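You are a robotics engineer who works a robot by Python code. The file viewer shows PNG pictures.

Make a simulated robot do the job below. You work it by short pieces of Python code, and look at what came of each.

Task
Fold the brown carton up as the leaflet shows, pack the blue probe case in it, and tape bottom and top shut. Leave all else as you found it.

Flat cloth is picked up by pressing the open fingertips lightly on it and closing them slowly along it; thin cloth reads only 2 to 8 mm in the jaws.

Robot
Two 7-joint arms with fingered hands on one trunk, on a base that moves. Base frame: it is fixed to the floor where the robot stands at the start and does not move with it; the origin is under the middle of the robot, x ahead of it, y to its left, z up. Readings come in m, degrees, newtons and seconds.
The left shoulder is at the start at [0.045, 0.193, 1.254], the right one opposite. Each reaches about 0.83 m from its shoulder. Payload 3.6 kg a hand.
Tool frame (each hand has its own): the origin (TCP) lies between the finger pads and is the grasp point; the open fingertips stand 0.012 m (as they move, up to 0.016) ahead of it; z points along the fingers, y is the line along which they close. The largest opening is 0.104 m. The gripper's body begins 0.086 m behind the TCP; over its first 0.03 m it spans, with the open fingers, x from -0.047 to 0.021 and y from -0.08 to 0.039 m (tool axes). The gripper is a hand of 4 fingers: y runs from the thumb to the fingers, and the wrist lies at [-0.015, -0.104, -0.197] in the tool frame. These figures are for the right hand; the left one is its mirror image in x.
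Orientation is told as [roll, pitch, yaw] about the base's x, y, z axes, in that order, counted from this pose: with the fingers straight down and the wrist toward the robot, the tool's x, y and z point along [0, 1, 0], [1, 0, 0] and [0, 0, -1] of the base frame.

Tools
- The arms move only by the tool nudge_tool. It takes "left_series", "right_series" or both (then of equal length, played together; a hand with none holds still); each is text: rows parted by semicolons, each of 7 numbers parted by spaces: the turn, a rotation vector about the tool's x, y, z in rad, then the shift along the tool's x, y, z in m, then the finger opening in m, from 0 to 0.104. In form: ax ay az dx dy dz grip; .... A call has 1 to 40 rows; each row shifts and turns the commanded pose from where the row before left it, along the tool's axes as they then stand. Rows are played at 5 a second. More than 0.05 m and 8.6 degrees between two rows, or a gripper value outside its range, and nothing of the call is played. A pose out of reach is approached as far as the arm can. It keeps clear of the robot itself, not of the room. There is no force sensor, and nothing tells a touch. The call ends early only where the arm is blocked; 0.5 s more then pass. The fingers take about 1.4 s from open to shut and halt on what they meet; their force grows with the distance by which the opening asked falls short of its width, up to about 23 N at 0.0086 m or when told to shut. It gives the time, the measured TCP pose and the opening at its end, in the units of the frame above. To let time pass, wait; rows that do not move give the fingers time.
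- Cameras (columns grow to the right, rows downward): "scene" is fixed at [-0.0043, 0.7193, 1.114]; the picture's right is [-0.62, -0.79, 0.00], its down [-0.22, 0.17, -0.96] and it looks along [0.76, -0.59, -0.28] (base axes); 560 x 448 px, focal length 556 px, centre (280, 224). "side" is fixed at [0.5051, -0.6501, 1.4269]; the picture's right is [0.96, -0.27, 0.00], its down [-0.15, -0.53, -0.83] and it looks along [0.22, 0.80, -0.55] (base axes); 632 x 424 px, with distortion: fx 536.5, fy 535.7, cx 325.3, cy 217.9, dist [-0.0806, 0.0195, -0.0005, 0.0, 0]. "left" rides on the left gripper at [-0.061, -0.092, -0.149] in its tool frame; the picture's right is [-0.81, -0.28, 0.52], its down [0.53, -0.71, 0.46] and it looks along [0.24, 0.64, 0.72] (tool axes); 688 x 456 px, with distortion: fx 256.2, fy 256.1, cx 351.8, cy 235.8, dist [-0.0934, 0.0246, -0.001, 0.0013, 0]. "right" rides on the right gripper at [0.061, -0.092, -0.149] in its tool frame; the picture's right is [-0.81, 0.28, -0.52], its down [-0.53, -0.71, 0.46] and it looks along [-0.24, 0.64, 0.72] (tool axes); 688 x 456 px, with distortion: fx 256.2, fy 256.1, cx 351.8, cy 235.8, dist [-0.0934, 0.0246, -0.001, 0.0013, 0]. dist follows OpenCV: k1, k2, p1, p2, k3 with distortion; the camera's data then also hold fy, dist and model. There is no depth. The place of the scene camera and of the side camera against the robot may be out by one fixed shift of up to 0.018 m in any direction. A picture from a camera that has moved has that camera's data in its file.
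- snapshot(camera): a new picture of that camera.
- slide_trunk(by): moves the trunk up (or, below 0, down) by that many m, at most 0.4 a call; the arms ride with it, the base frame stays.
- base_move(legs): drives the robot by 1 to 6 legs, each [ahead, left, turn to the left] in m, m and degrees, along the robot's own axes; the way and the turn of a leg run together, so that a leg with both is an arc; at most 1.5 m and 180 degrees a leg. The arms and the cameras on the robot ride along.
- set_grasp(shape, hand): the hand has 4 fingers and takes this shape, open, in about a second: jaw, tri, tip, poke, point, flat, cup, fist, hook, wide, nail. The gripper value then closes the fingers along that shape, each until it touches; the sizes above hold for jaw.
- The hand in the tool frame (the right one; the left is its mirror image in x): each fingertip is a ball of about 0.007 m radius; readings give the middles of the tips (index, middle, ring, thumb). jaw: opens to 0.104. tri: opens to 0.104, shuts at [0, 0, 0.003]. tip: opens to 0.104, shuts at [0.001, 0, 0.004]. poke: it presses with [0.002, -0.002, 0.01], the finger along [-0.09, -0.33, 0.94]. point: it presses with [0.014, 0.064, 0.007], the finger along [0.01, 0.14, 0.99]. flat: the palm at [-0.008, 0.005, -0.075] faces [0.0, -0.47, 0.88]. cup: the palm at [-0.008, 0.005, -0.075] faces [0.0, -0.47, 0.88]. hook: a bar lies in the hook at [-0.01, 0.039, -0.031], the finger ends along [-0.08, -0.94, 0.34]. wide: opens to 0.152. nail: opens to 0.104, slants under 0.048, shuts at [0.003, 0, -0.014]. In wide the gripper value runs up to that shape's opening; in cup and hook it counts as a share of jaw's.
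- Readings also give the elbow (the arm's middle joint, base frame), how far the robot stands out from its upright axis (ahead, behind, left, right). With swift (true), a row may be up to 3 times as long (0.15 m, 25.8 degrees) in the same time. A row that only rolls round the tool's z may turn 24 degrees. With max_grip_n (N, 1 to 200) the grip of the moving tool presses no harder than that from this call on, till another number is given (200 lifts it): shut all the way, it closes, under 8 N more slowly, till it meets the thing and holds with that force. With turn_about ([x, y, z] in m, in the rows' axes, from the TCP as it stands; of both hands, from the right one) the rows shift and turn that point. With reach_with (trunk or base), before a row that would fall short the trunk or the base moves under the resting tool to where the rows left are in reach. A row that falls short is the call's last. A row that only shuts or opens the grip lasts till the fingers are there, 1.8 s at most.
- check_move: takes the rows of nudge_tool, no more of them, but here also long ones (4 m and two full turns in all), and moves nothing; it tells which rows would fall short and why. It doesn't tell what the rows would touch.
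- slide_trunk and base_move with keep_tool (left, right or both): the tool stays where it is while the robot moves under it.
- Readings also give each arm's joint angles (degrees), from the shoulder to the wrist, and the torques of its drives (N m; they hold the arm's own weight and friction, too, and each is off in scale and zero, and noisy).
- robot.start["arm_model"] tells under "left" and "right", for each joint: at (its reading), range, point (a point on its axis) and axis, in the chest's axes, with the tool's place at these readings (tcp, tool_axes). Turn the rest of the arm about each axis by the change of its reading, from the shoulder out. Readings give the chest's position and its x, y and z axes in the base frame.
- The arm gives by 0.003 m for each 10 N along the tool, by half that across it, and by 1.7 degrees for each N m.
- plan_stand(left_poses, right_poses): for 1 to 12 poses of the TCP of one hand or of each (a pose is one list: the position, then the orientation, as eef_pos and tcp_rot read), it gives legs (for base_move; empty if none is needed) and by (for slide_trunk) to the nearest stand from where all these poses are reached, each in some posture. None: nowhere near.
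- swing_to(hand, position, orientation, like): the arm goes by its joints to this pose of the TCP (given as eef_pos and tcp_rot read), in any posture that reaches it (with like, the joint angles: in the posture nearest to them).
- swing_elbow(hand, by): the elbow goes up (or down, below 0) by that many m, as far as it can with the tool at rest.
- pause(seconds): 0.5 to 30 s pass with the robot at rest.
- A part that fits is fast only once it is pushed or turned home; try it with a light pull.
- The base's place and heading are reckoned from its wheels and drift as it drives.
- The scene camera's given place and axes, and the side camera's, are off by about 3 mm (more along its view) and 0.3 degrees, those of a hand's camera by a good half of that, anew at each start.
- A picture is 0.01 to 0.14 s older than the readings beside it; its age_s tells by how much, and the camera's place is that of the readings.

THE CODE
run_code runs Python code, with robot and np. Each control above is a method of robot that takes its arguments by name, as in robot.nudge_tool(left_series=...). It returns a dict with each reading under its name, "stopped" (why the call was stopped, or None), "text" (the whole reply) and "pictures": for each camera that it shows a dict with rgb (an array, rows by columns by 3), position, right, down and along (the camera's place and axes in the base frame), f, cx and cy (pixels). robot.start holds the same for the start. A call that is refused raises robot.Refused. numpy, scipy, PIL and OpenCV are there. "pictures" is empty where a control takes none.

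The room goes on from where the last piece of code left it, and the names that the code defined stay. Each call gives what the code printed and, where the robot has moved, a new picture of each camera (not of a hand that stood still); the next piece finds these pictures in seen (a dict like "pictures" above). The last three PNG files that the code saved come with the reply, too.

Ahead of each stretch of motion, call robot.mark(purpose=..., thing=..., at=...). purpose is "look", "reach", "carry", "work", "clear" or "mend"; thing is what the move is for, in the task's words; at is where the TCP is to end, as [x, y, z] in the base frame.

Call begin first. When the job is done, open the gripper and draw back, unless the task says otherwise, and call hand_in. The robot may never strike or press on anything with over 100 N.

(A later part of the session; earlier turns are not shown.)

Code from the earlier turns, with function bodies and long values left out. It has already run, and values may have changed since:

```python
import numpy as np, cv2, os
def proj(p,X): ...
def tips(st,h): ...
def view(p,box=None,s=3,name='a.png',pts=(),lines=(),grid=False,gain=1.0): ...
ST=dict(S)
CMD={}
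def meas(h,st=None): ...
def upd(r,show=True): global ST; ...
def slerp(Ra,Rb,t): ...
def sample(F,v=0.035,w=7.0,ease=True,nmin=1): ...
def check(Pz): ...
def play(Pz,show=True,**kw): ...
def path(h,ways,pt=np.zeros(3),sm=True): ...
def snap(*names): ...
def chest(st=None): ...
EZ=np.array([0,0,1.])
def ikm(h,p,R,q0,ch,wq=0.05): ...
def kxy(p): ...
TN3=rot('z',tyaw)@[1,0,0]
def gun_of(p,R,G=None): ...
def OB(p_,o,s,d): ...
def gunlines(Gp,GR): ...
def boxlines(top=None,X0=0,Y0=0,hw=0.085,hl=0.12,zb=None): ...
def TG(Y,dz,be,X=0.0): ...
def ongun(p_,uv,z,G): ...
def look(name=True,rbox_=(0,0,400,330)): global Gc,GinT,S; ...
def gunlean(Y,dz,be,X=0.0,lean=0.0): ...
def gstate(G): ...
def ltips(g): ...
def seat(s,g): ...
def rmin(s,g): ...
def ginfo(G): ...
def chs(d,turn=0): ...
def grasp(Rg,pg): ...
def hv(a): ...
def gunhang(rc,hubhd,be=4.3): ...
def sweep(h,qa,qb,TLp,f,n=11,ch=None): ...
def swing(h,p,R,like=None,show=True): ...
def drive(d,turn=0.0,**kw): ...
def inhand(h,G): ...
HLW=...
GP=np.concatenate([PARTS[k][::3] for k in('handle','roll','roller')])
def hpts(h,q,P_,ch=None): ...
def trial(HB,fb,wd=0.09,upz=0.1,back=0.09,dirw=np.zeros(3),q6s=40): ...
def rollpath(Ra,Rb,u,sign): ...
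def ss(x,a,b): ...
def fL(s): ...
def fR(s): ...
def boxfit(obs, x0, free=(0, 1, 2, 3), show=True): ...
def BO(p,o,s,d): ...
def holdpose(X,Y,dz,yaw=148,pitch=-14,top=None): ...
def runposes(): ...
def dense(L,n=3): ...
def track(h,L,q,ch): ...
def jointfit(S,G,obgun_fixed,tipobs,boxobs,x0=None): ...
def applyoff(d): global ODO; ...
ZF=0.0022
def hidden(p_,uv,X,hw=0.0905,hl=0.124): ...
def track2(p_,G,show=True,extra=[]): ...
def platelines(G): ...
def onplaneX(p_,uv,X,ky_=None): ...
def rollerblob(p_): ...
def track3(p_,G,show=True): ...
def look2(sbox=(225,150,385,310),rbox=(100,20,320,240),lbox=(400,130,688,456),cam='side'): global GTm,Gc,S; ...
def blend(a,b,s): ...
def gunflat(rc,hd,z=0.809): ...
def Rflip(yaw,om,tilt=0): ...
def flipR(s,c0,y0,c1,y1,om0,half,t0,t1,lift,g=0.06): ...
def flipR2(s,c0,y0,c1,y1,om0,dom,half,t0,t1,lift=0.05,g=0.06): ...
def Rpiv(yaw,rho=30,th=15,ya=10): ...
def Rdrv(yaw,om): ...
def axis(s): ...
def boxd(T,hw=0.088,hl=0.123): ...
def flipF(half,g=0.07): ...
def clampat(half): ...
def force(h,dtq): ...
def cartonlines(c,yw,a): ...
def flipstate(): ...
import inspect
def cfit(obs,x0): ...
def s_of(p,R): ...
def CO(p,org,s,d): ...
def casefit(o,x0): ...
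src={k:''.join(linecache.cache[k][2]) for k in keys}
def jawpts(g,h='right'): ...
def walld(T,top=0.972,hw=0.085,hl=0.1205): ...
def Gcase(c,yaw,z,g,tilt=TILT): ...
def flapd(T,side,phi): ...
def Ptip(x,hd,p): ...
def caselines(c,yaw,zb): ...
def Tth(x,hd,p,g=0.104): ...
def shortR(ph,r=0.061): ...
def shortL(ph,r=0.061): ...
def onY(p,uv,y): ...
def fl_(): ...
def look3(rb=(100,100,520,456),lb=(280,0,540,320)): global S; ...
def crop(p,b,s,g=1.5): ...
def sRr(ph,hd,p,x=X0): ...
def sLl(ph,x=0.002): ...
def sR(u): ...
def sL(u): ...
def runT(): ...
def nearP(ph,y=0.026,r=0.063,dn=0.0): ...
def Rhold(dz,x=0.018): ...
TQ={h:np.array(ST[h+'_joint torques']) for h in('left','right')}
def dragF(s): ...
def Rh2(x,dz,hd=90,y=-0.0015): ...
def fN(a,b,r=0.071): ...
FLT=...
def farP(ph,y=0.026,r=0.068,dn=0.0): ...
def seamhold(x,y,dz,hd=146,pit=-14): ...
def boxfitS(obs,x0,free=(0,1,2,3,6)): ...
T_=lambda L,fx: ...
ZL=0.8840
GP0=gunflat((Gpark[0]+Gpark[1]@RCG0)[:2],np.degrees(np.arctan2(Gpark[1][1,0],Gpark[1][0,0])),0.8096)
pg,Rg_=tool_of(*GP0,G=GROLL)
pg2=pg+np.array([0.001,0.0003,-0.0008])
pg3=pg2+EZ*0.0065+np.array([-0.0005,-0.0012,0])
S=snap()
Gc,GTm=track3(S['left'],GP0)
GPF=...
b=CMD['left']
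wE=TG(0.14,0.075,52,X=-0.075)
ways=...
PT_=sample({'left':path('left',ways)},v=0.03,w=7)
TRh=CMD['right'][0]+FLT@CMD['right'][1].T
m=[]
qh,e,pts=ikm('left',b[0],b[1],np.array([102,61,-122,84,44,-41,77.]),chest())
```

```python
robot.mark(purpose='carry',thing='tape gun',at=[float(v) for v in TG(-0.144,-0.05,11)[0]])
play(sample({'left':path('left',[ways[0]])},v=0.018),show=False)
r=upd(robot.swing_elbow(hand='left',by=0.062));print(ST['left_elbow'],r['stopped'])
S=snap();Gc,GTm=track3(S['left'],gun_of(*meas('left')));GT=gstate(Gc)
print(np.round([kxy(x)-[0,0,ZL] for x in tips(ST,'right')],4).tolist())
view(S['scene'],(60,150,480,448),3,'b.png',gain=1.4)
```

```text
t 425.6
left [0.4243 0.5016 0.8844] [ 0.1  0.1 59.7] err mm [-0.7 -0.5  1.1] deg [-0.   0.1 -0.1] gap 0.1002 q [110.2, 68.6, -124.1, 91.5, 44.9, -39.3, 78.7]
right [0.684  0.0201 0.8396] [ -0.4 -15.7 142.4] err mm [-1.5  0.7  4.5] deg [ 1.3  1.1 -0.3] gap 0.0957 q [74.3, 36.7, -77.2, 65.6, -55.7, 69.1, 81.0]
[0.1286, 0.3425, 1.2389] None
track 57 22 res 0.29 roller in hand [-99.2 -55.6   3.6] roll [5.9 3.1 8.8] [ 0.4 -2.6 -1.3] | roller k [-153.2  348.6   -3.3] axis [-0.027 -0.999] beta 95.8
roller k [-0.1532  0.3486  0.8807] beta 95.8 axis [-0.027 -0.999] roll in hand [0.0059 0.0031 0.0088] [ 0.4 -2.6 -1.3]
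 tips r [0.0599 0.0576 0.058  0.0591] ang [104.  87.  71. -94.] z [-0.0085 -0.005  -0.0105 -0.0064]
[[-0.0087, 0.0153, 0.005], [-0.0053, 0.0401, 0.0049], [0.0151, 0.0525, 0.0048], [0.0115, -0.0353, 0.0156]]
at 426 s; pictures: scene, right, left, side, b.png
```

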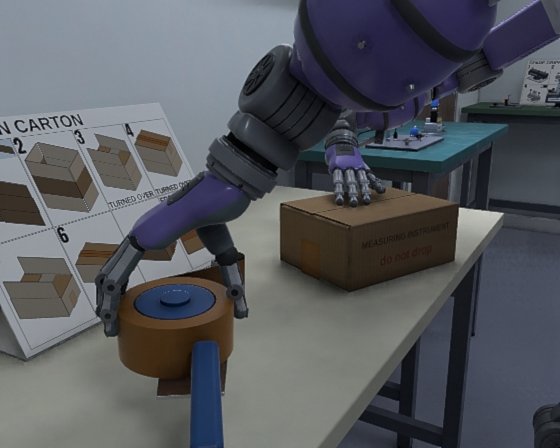

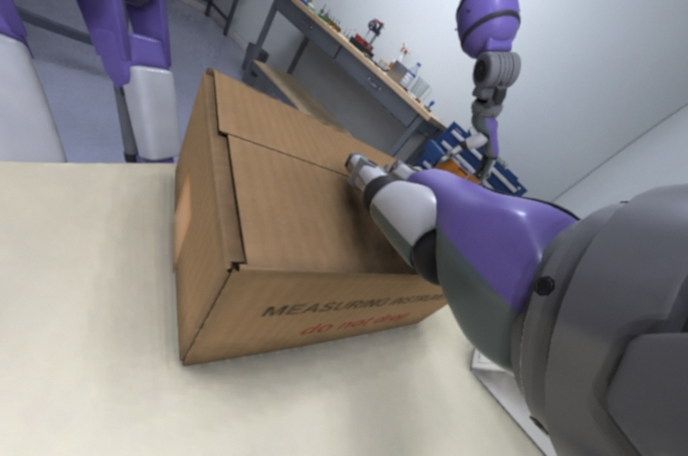

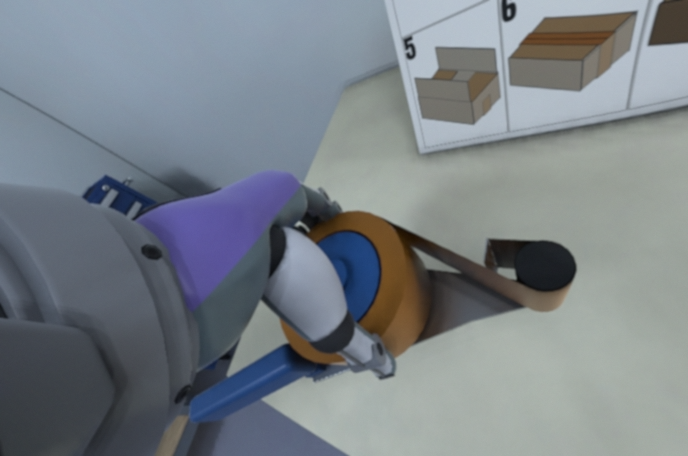

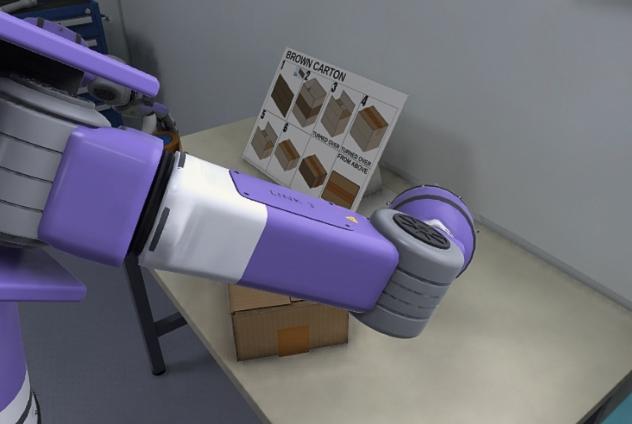

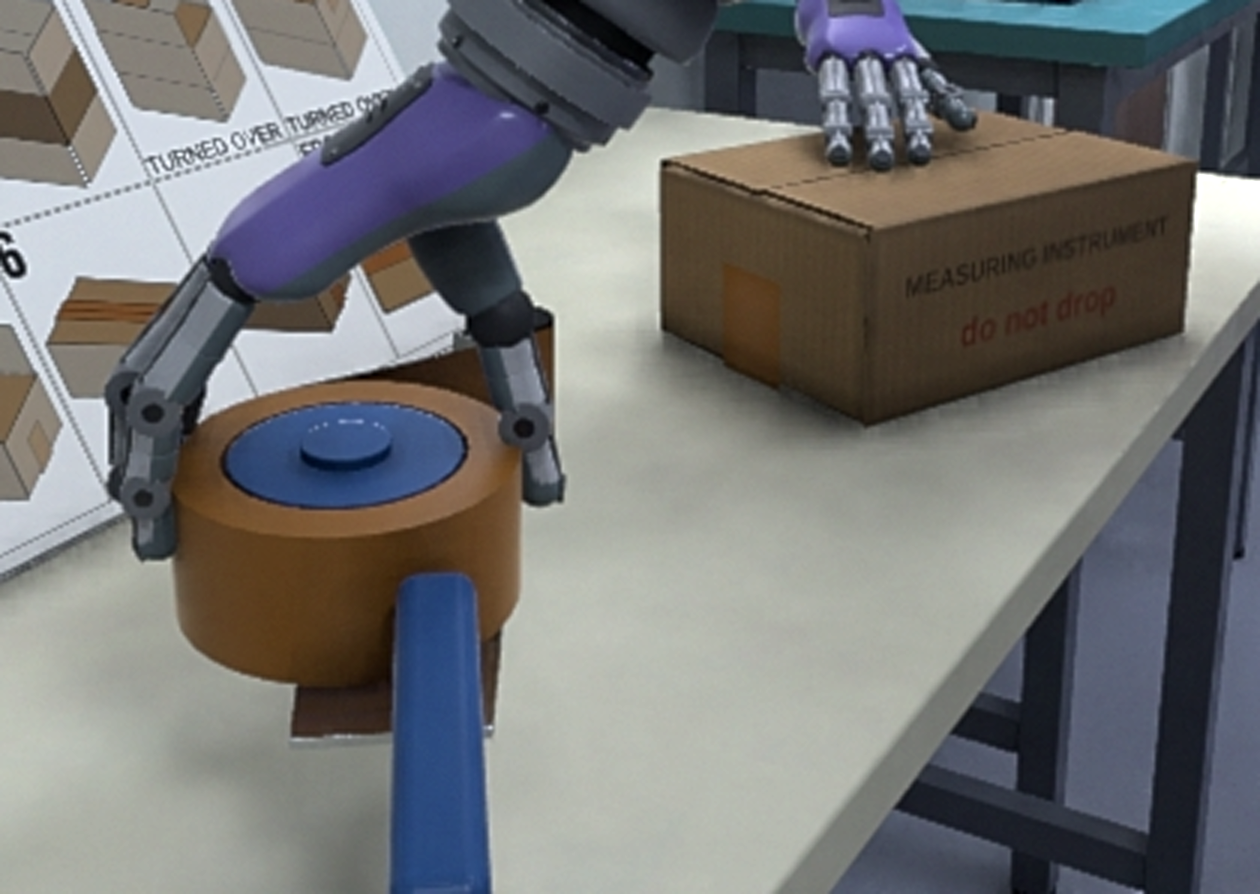

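```python
GinT=GTm;b=CMD['left'];wE=TG(0.14,0.075,52,X=-0.075)
ways=[(np.array([0.455,0.43,0.975]),slerp(b[1],wE[1],0.5),0.0),wE,TG(0.0,0.065,30,X=-0.045),TG(-0.12,0.055,15,X=-0.012),TG(-0.150,0.025,12)]
PT_=sample({'left':path('left',ways)},v=0.03,w=7)
m=[]
for p,R,g in PT_['left']:
    G=gun_of(p,R);X=G[0]+GPF@G[1].T;T=p+HLW@R.T
    m.append([X[:,2].min(),boxd(X),boxd(T),np.linalg.norm(np.concatenate([X,T])[:,None]-TRh[None],axis=2).min(),-(X@TN3).max()])
print(len(m),np.round(np.min(m,0),3))
r=check(PT_)
if 'every row is in reach' in r['text'] and np.min(m,0)[0]>0.82:
    play(PT_);look2(sbox=(200,230,400,390),rbox=(100,0,340,260))
    view(S['scene'],(260,0,520,300),4,'b.png',gain=1.6,lines=[[x+EZ*ZF for x in L] for L in gunlines(*Gc)+boxlines(hw=0.0865,hl=0.121)]);GT=gstate(Gc)
```

```text
32 [ 0.844  0.026  0.074  0.044 -0.679]
32 rows; check: every row is in reach
left fingertips at the last pose, as now bent (base frame): [[0.592, -0.202, 1.021], [0.596, -0.198, 1.039], [0.591, -0.192, 1.054], [0.601, -0.085, 1.008]]
t 432.5
left [ 0.5966 -0.1389  1.0177] [ 92.6 -10.5 -93.5] err mm [-1.7 -0.8  1.2] deg [ 0.2  0.1 -0.2] gap 0.1004 q [63.1, 25.5, -102.6, 121.7, -73.7, -29.9, 27.1]
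right [0.684  0.0204 0.84  ] [ -0.6 -16.  142.5] err mm [-1.5  1.   4.9] deg [ 1.7  1.2 -0.2] gap 0.0957 q [74.0, 36.4, -77.2, 65.0, -55.5, 69.3, 80.5]
track 48 22 res 0.45 roller in hand [-102.8  -53.6   -1.5] roll [ 2.3  3.8 11.6] [-0.1 -7.3 -2.1] | roller k [  -6.8 -153.2   22.9] axis [-0.028 -0.079] beta 12.5
cmd roller k [   0. -150.   25.] tqL [9.5, -2.1, 6.89, 6.8, -0.91, -0.49, -0.03] tqR [11.38, 3.36, 1.2, 0.31, -1.63, -0.1, -0.06]
roller k [-0.0068 -0.1532  0.9069] beta 12.5 axis [-0.028 -0.079] roll in hand [0.0023 0.0038 0.0116] [-0.1 -7.3 -2.1]
 tips r [0.0569 0.0564 0.0582 0.0604] ang [102.  85.  68. -91.] z [-0.0084 -0.0097 -0.0133 -0.0091]
at 432 s; pictures: scene, left, side, a.png, c.png, b.png
```

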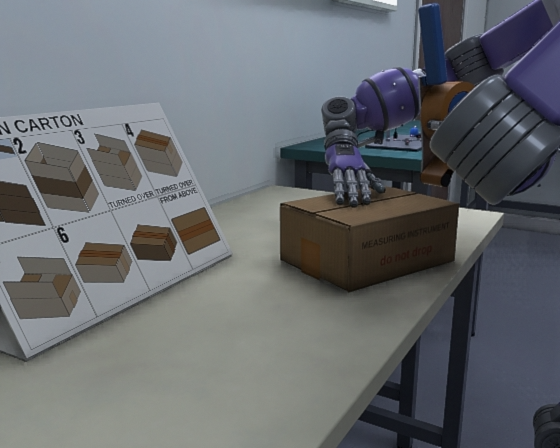

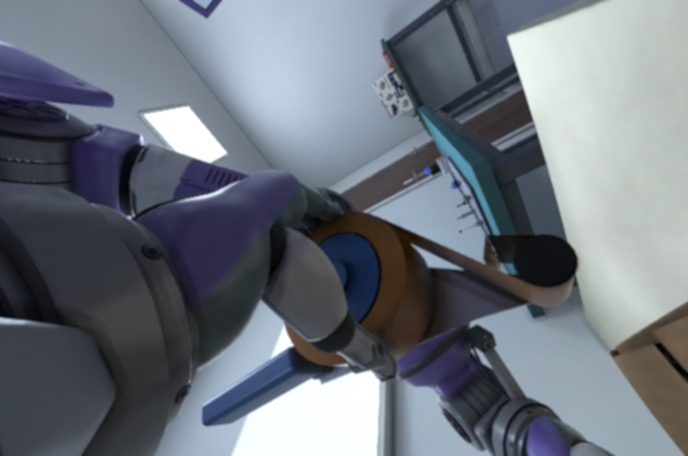

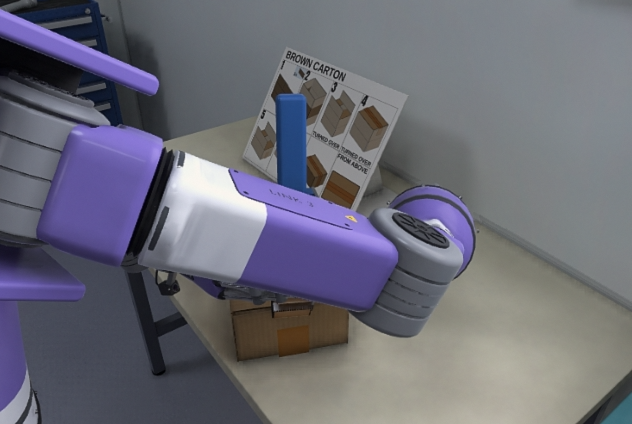

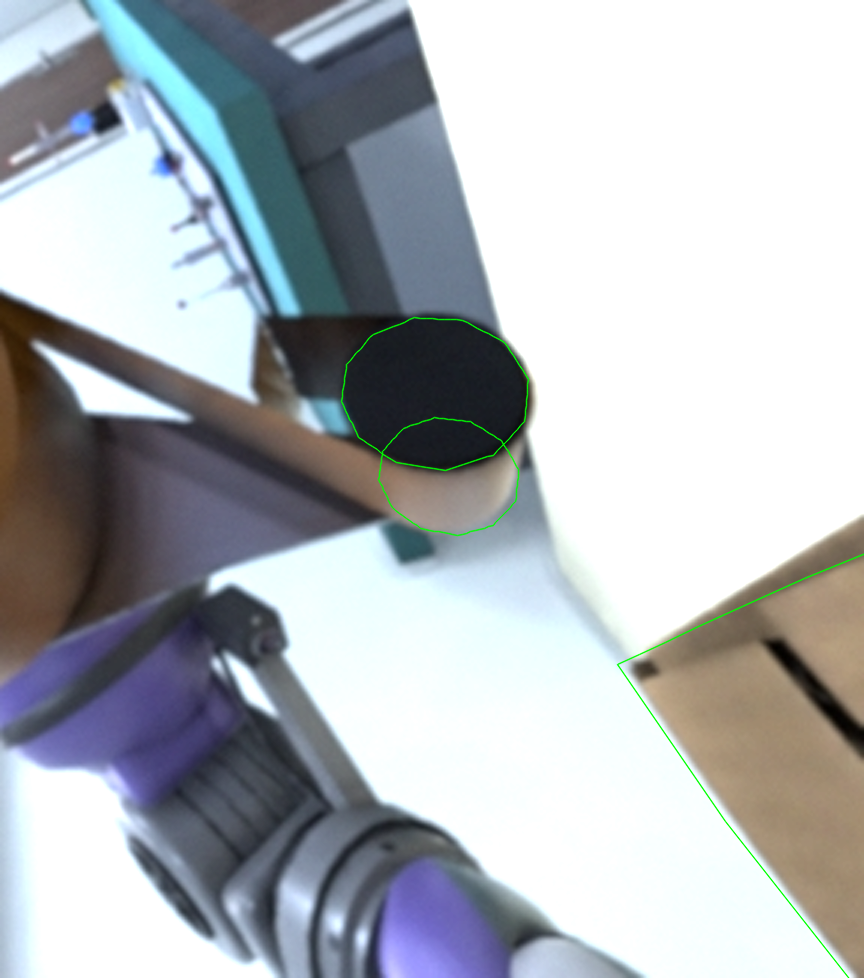

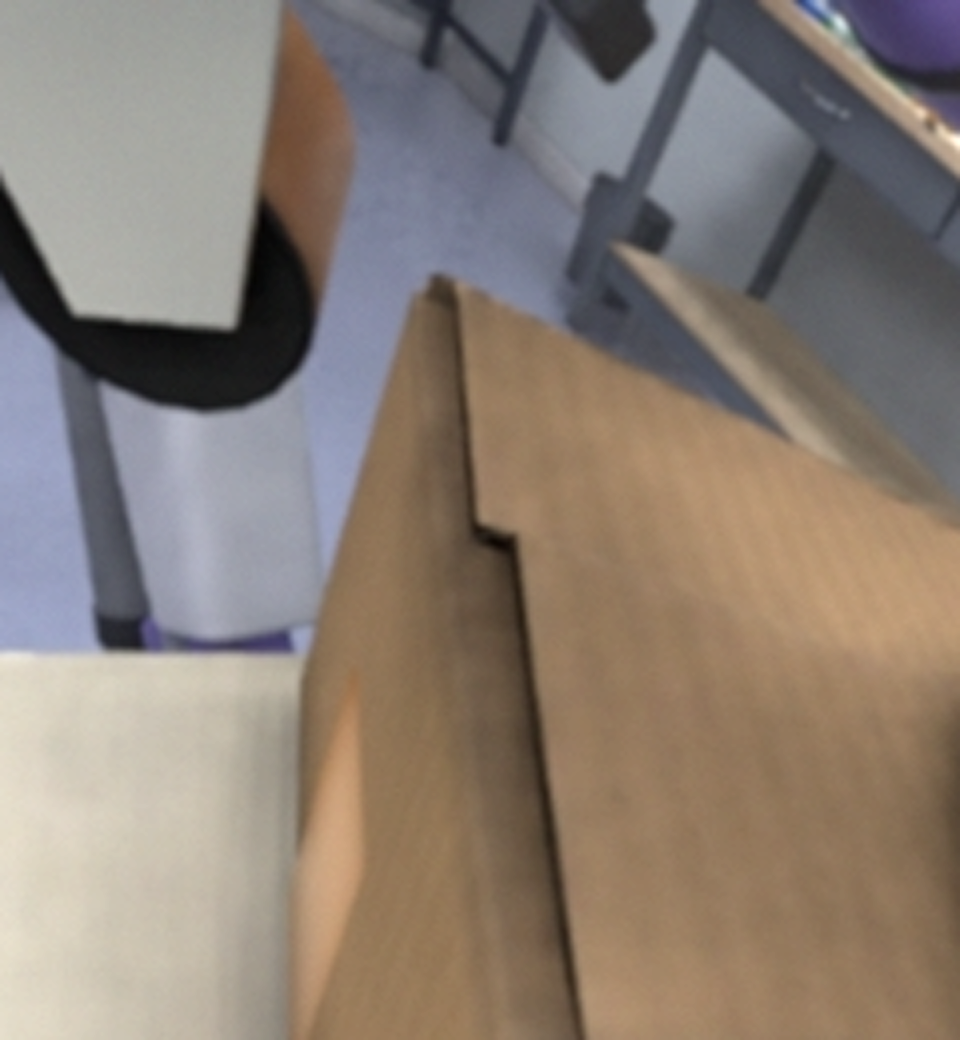

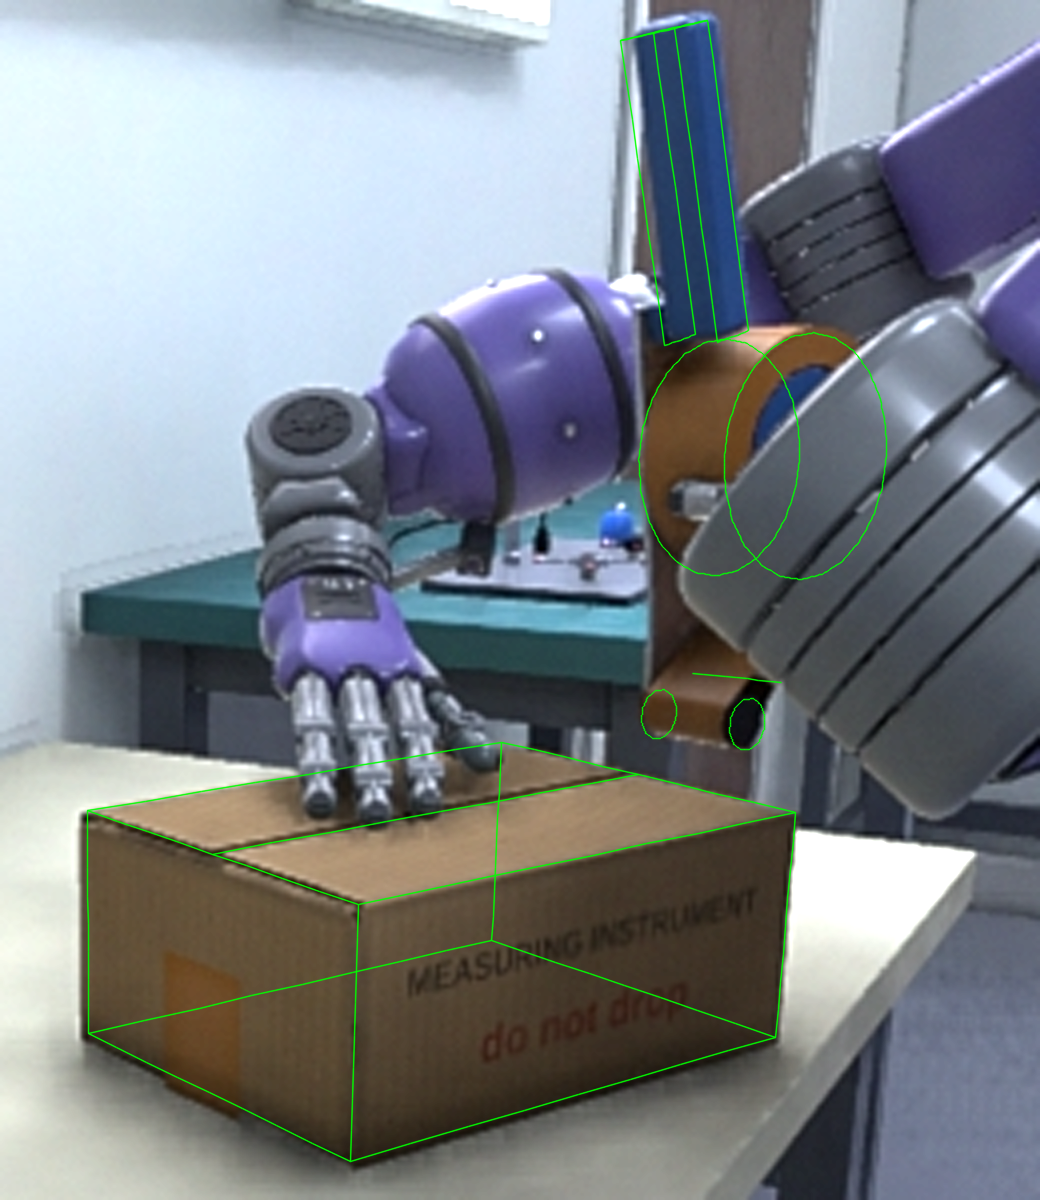

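```python
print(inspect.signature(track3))
ex=OB(S['scene'],(260,0),4,{'handle':[(637,40),(645,120),(662,300),(718,30),(728,120),(748,300),(680,14)],'roller':[(690,738),(715,741)],'roll':[(760,326),(800,324)]})
ex=[(p,uv+(proj(p,Gc[0])-proj(p,Gc[0]+EZ*ZF)),k) for p,uv,k in ex]
try:
    G2,GT2=track3(S['left'],Gc,extra=ex)
except TypeError as e:
    print(e);GT2=GTm
GinT=((GTm[0]+GT2[0])/2,slerp(GTm[1],GT2[1],0.5))
XT=0.001
PZ=sample({'left':path('left',[TG(-0.150,-0.012,11,XT),TG(-0.144,-0.053,11,XT)])},v=0.016,w=4)
H2=(CMD['right'][0]-EZ*0.001,CMD['right'][1],0.104)
PZ['right']=[H2]*len(PZ['left'])
play(PZ);look2(sbox=(220,270,370,380),rbox=(100,40,300,300));TQ['left']=np.array(ST['left_joint torques']);fl_()
```

```text
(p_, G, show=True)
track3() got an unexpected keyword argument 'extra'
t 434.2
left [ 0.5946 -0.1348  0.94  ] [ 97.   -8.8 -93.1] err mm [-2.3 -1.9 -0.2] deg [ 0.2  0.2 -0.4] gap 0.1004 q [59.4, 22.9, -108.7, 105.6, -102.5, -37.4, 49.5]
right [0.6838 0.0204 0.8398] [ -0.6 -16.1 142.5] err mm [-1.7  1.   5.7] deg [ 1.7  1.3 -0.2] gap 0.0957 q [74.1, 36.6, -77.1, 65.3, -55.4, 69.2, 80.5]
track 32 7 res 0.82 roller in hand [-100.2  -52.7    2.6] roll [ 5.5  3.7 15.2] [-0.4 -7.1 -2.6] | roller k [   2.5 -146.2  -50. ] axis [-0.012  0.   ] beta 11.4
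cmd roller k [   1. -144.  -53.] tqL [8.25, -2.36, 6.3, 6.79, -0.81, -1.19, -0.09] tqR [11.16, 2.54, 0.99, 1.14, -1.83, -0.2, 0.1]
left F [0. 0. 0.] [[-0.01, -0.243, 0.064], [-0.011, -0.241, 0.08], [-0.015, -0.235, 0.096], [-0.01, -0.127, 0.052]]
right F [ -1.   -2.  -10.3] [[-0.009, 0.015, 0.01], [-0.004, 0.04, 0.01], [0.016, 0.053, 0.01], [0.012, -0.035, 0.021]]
at 434 s; pictures: scene, left, side, a.png, b.png, c.png
```

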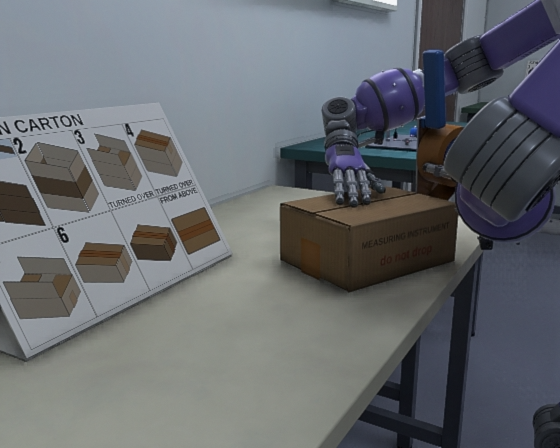

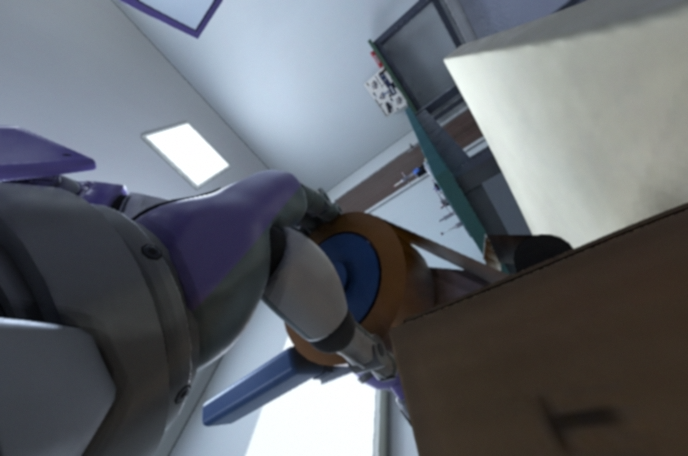

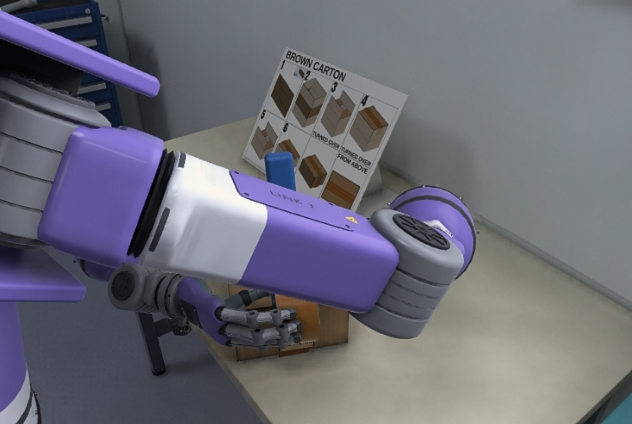

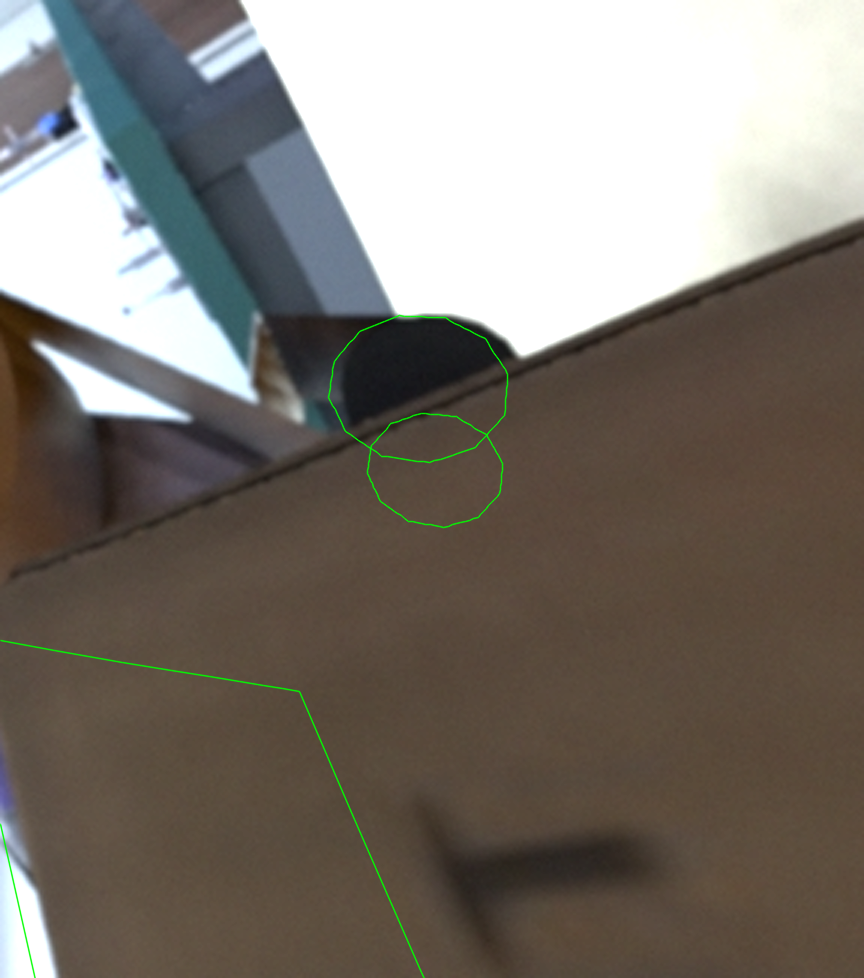

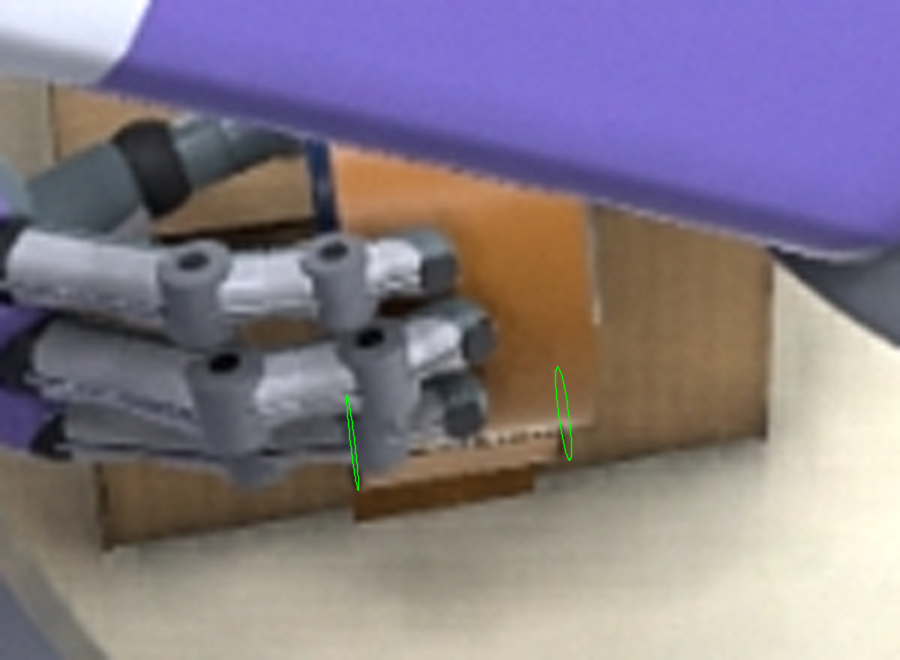

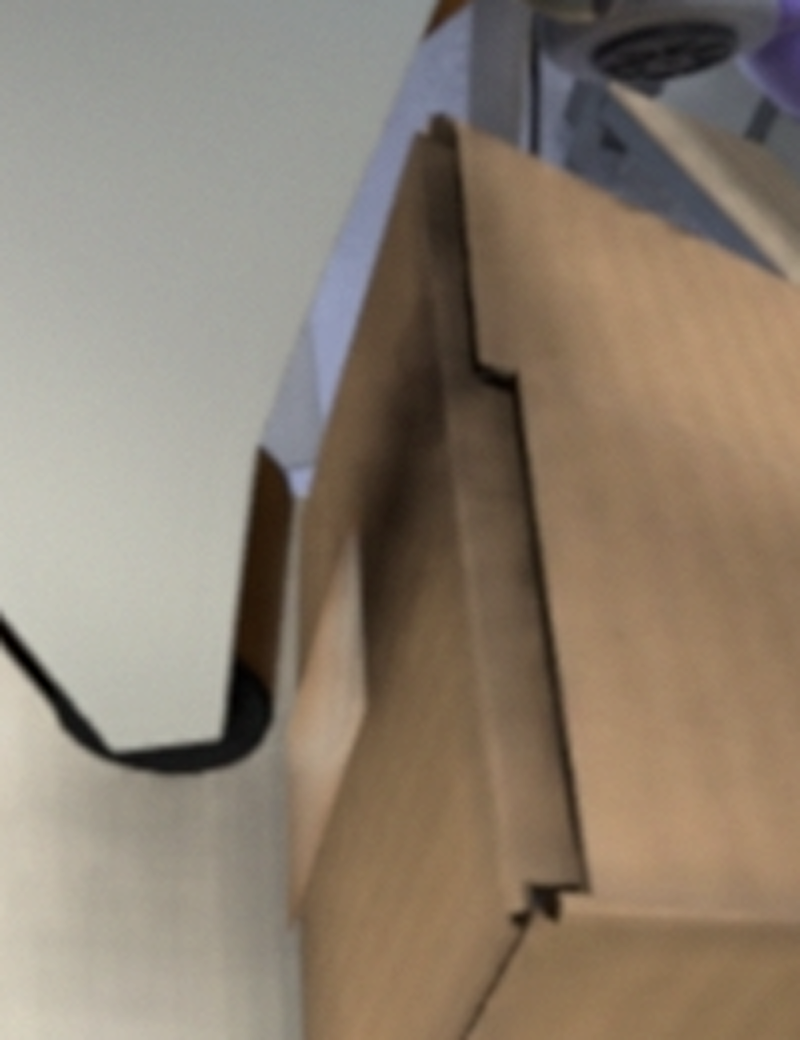

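```python
L=[TG(y,dz,11,XT) for y,dz in[(-0.137,-0.054),(-0.131,-0.054),(-0.126,-0.054),(-0.1225,-0.054),(-0.121,-0.054),(-0.121,-0.0535),(-0.121,-0.052),(-0.121,-0.049),(-0.121,-0.046)]]
robot.mark(purpose='work',thing='tape on the top of the carton',at=[float(v) for v in TG(0.125,-0.06,54)[0]])
play({'left':L});look2(sbox=(220,270,370,380),rbox=(100,40,300,300));fl_()
```

```text
t 436.5
left [ 0.5939 -0.115   0.9474] [ 97.  -10.2 -93. ] err mm [-4.2 -5.1  0.2] deg [-1.2  0.3 -0.3] gap 0.1003 q [61.3, 25.7, -109.0, 107.0, -104.3, -38.5, 53.7]
right [0.6848 0.0223 0.8404] [ -0.6 -15.9 142.3] err mm [-0.7  2.9  6.3] deg [ 1.6  1.2 -0.4] gap 0.0957 q [74.1, 36.6, -77.1, 65.3, -55.4, 69.1, 80.8]
track 14 0 res 0.34 roller in hand [-93.1 -67.2   3.1] roll [ 3.5  4.  13.9] [-1.  -6.8  5.7] | roller k [   0.2 -113.5  -39.1] axis [-0.011  0.004] beta 4.5
cmd roller k [   1. -121.  -46.] tqL [10.78, 1.3, 7.94, 4.17, -0.89, -1.99, -0.77] tqR [11.3, 3.9, 0.6, 0.51, -2.26, 0.07, 0.08]
left F [ 2.4  7.7 -0.5] [[-0.013, -0.224, 0.072], [-0.013, -0.22, 0.089], [-0.017, -0.214, 0.104], [-0.013, -0.11, 0.055]]
right F [  0.2  -4.2 -10. ] [[-0.008, 0.018, 0.011], [-0.004, 0.042, 0.009], [0.017, 0.055, 0.011], [0.012, -0.033, 0.021]]
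at 436 s; pictures: scene, left, side, a.png, b.png, c.png
```

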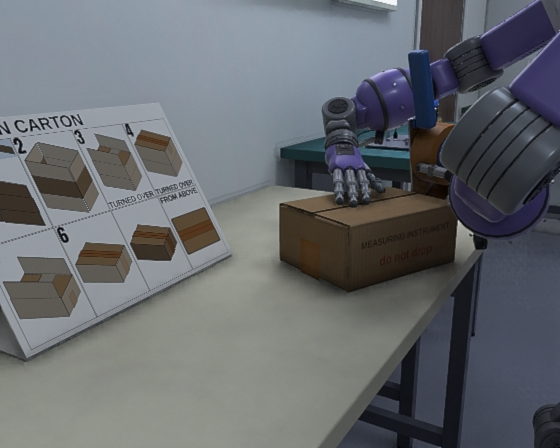

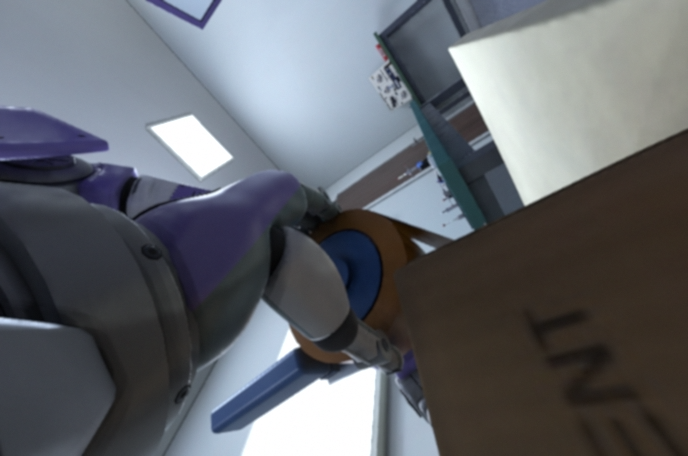

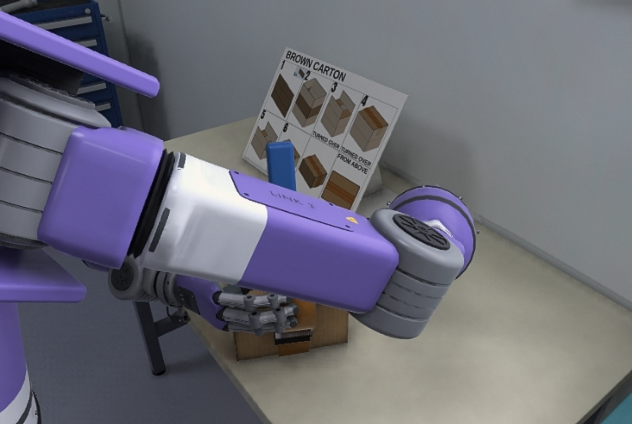

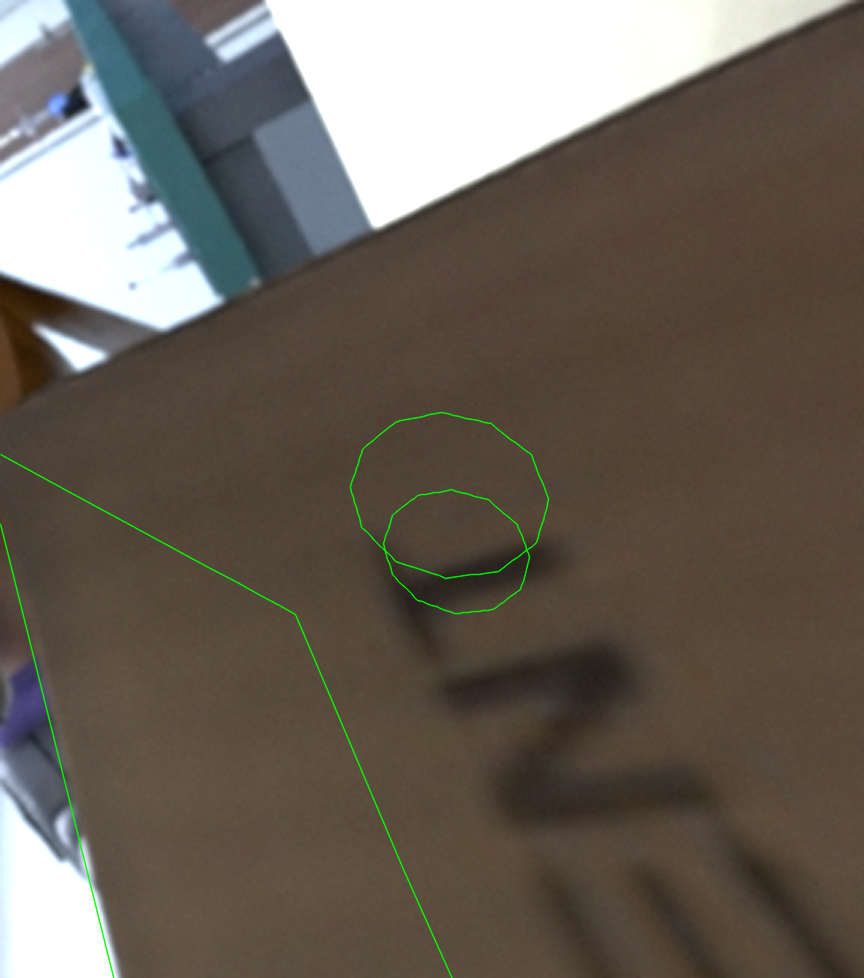

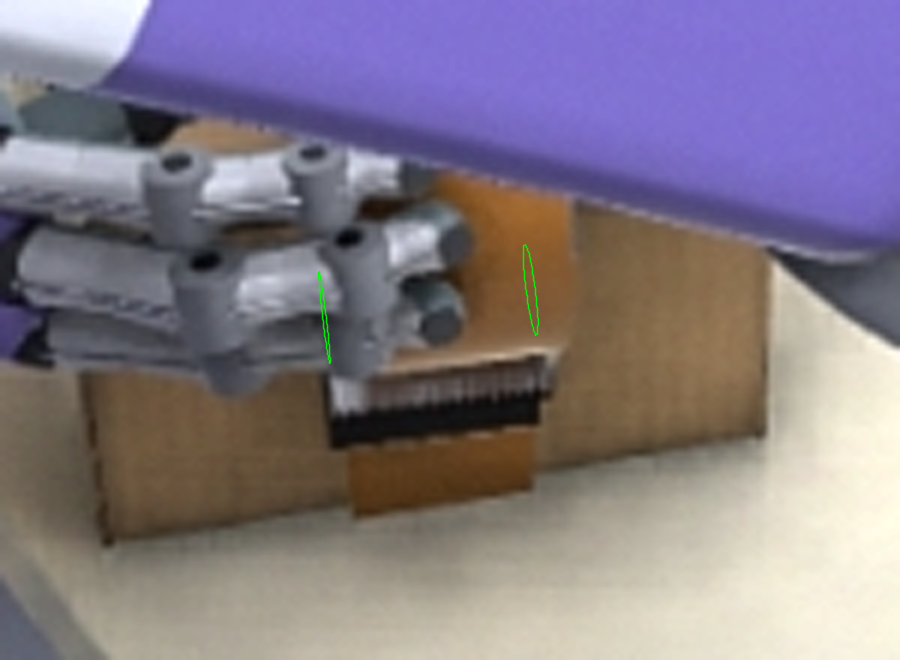

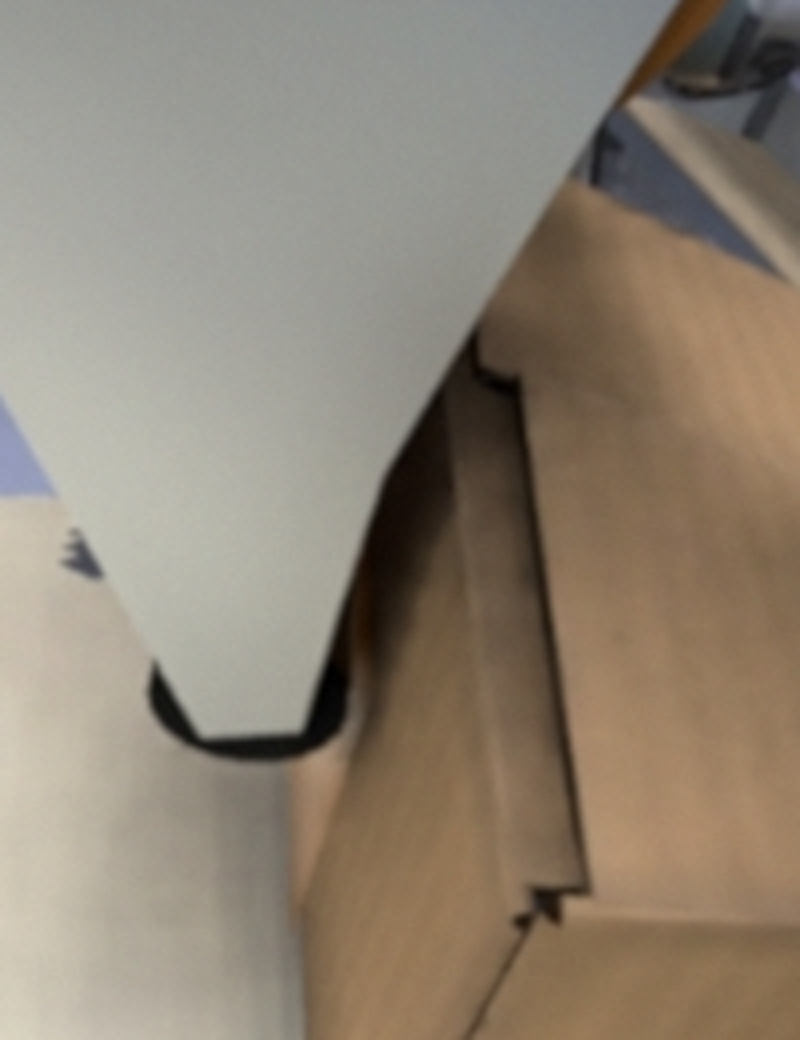

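```python
for i in range(177,189):
    k='code%d'%i
    if 'play(' in src[k]: print('##',i);print('\n'.join(l for l in src[k].split('\n') if not l.startswith(('view(','print(','robot.mark','S=snap','look2','def look')))[:700])
view(S['scene'],(310,110,470,230),7,'a.png',gain=1.7);view(S['right'],(0,0,688,456),2,'b.png',gain=1.2)
```

```text
## 179
ways=[TG(0.08,0.08,44,-0.012),TG(-0.07,0.075,33,-0.004),TG(-0.14,0.045,22),TG(-0.152,-0.005,15),TG(-0.148,-0.05,11)]
Pz=sample({'left':path('left',ways,pt=GinT[0])},v=0.028,w=7)
r=check(Pz)
el=np.array(ST['right_elbow']);sh=np.array([0.40,-0.29,1.254])
hp=[np.array([x,0.078,z]) for x in(-0.015,0.035) for z in(-0.05,0.01)]
if 'every row is in reach' in r['text']:
    robot.mark(purpose='carry',thing='tape gun',at=Pz['left'][-1][0].round(3).tolist())
    r=play(Pz)
    S=snap();Gn=gun_of(*meas('left'));BL=boxlines(hw=0.088,hl=0.1212)
    view(S['left'],(160,60,688,456),2,'c.png',lines=gunlines(*Gn)+BL,gain=1.3)
    view(S['right'],(0,0,400,400),3,'b.png',lines=gunlines(*Gn)+BL,gain=1.3)
    pr
## 182
GinT=GT6
    global S,Gc,GinT
    S=snap();Gc,GinT=trackgun(S['left'],gun_of(*meas('left')))
    c=gun_of(*CMD['left'][:2]);print('cmd roller k',np.round(kxy(c[0]),4),'tq',ST['left_joint torques'],'tips',ST['left_fingertips'])
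    view(S['left'],(200,130,688,456),2,'c.png',lines=gunlines(*Gc),gain=1.5)
    view(S['right'],rbox_,3,'b.png',gain=1.3)
L=[TG(-0.142,-0.05,11),TG(-0.135,-0.05,11),TG(-0.129,-0.05,11),TG(-0.126,-0.05,11),TG(-0.126,-0.044,11.5),TG(-0.126,-0.034,12.5),TG(-0.126,-0.024,14),TG(-0.126,-0.018,15)]
r=play({'left':L});look()
## 185
CAM=np.array([-0.061,-0.092,-0.149])
pts_=[(-0.130,-0.014,18,-0.005),(-0.129,-0.006,19.5,-0.0045),(-0.1265,0.001,21,-0.004),(-0.121,0.006,23,-0.0035),(-0.113,0.008,25,-0.003),(-0.102,0.0075,27,-0.002),(-0.09,0.007,29,-0.001),(-0.08,0.007,30,0),(-0.076,0.007,30,0)]
L=[TG(*a) for a in pts_]
for a,b,_ in L[::4]: print('cam',np.round(kxy(a+b@CAM),3),'wrist',np.round(kxy(a+b@WRL),3))
r=play({'left':L});look(rbox_=(150,0,450,300))
## 186
lA=TG(-0.076,0.0085,30);lB=TG(-0.076,0.006,30)
pr_,Rr,gr=CMD['right']
Rt=[(pr_+KU*x+KV*y+EZ*z,Rr,gr) for x,y,z in[(0,0,0),(0,0,0.003),(0,0.002,0.012),(0.006,0.012,0.02),(0.028,0.016,0.022),(0.05,0.016,0.02),(0.06,0.015,0.013),(0.06,0.015,0.006),(0.06,0.015,0.003)]]
r=play({'left':[lA]+[lB]*8,'right':Rt});look(rbox_=(100,0,450,350))
## 187
Ys=[-0.075,-0.066,-0.052,-0.036,-0.02,-0.004,0.012,0.028,0.044,0.06,0.076,0.09,0.098]
L=[TG(Y,0.0078,np.interp(Y,[-0.078,0.1],[30.5,48]),np.interp(Y,[-0.078,0.0],[0.003,0.0])) for Y in Ys]
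for a,b,_ in L[::6]: print('cam',np.round(kxy(a+b@CAM),3),'wrist',np.round(kxy(a+b@WRL),3))
r=play({'left':L});look(rbox_=(150,0,500,300))
## 188
pts_=[(0.103,0.008,50.5,-0.003),(0.113,0.008,51.5,-0.002),(0.122,0.006,52.5,-0.001),(0.128,0.001,53.5,-0.001),(0.1295,-0.007,54,-0.001),(0.1285,-0.018,54,-0.001),(0.128,-0.031,54,-0.001),(0.128,-0.044,54,-0.001),(0.128,-0.055,54,-0.001),(0.128,-0.06,54,-0.001)]
L=[TG(*a) for a in pts_]
for a,b,_ in L[::3]: print('cam',np.round(kxy(a+b@CAM),3),'wrist',np.round(kxy(a+b@WRL),3))
r=play({'left':L});look(rbox_=(150,0,650,350))
at 436 s; pictures: a.png, b.png
```

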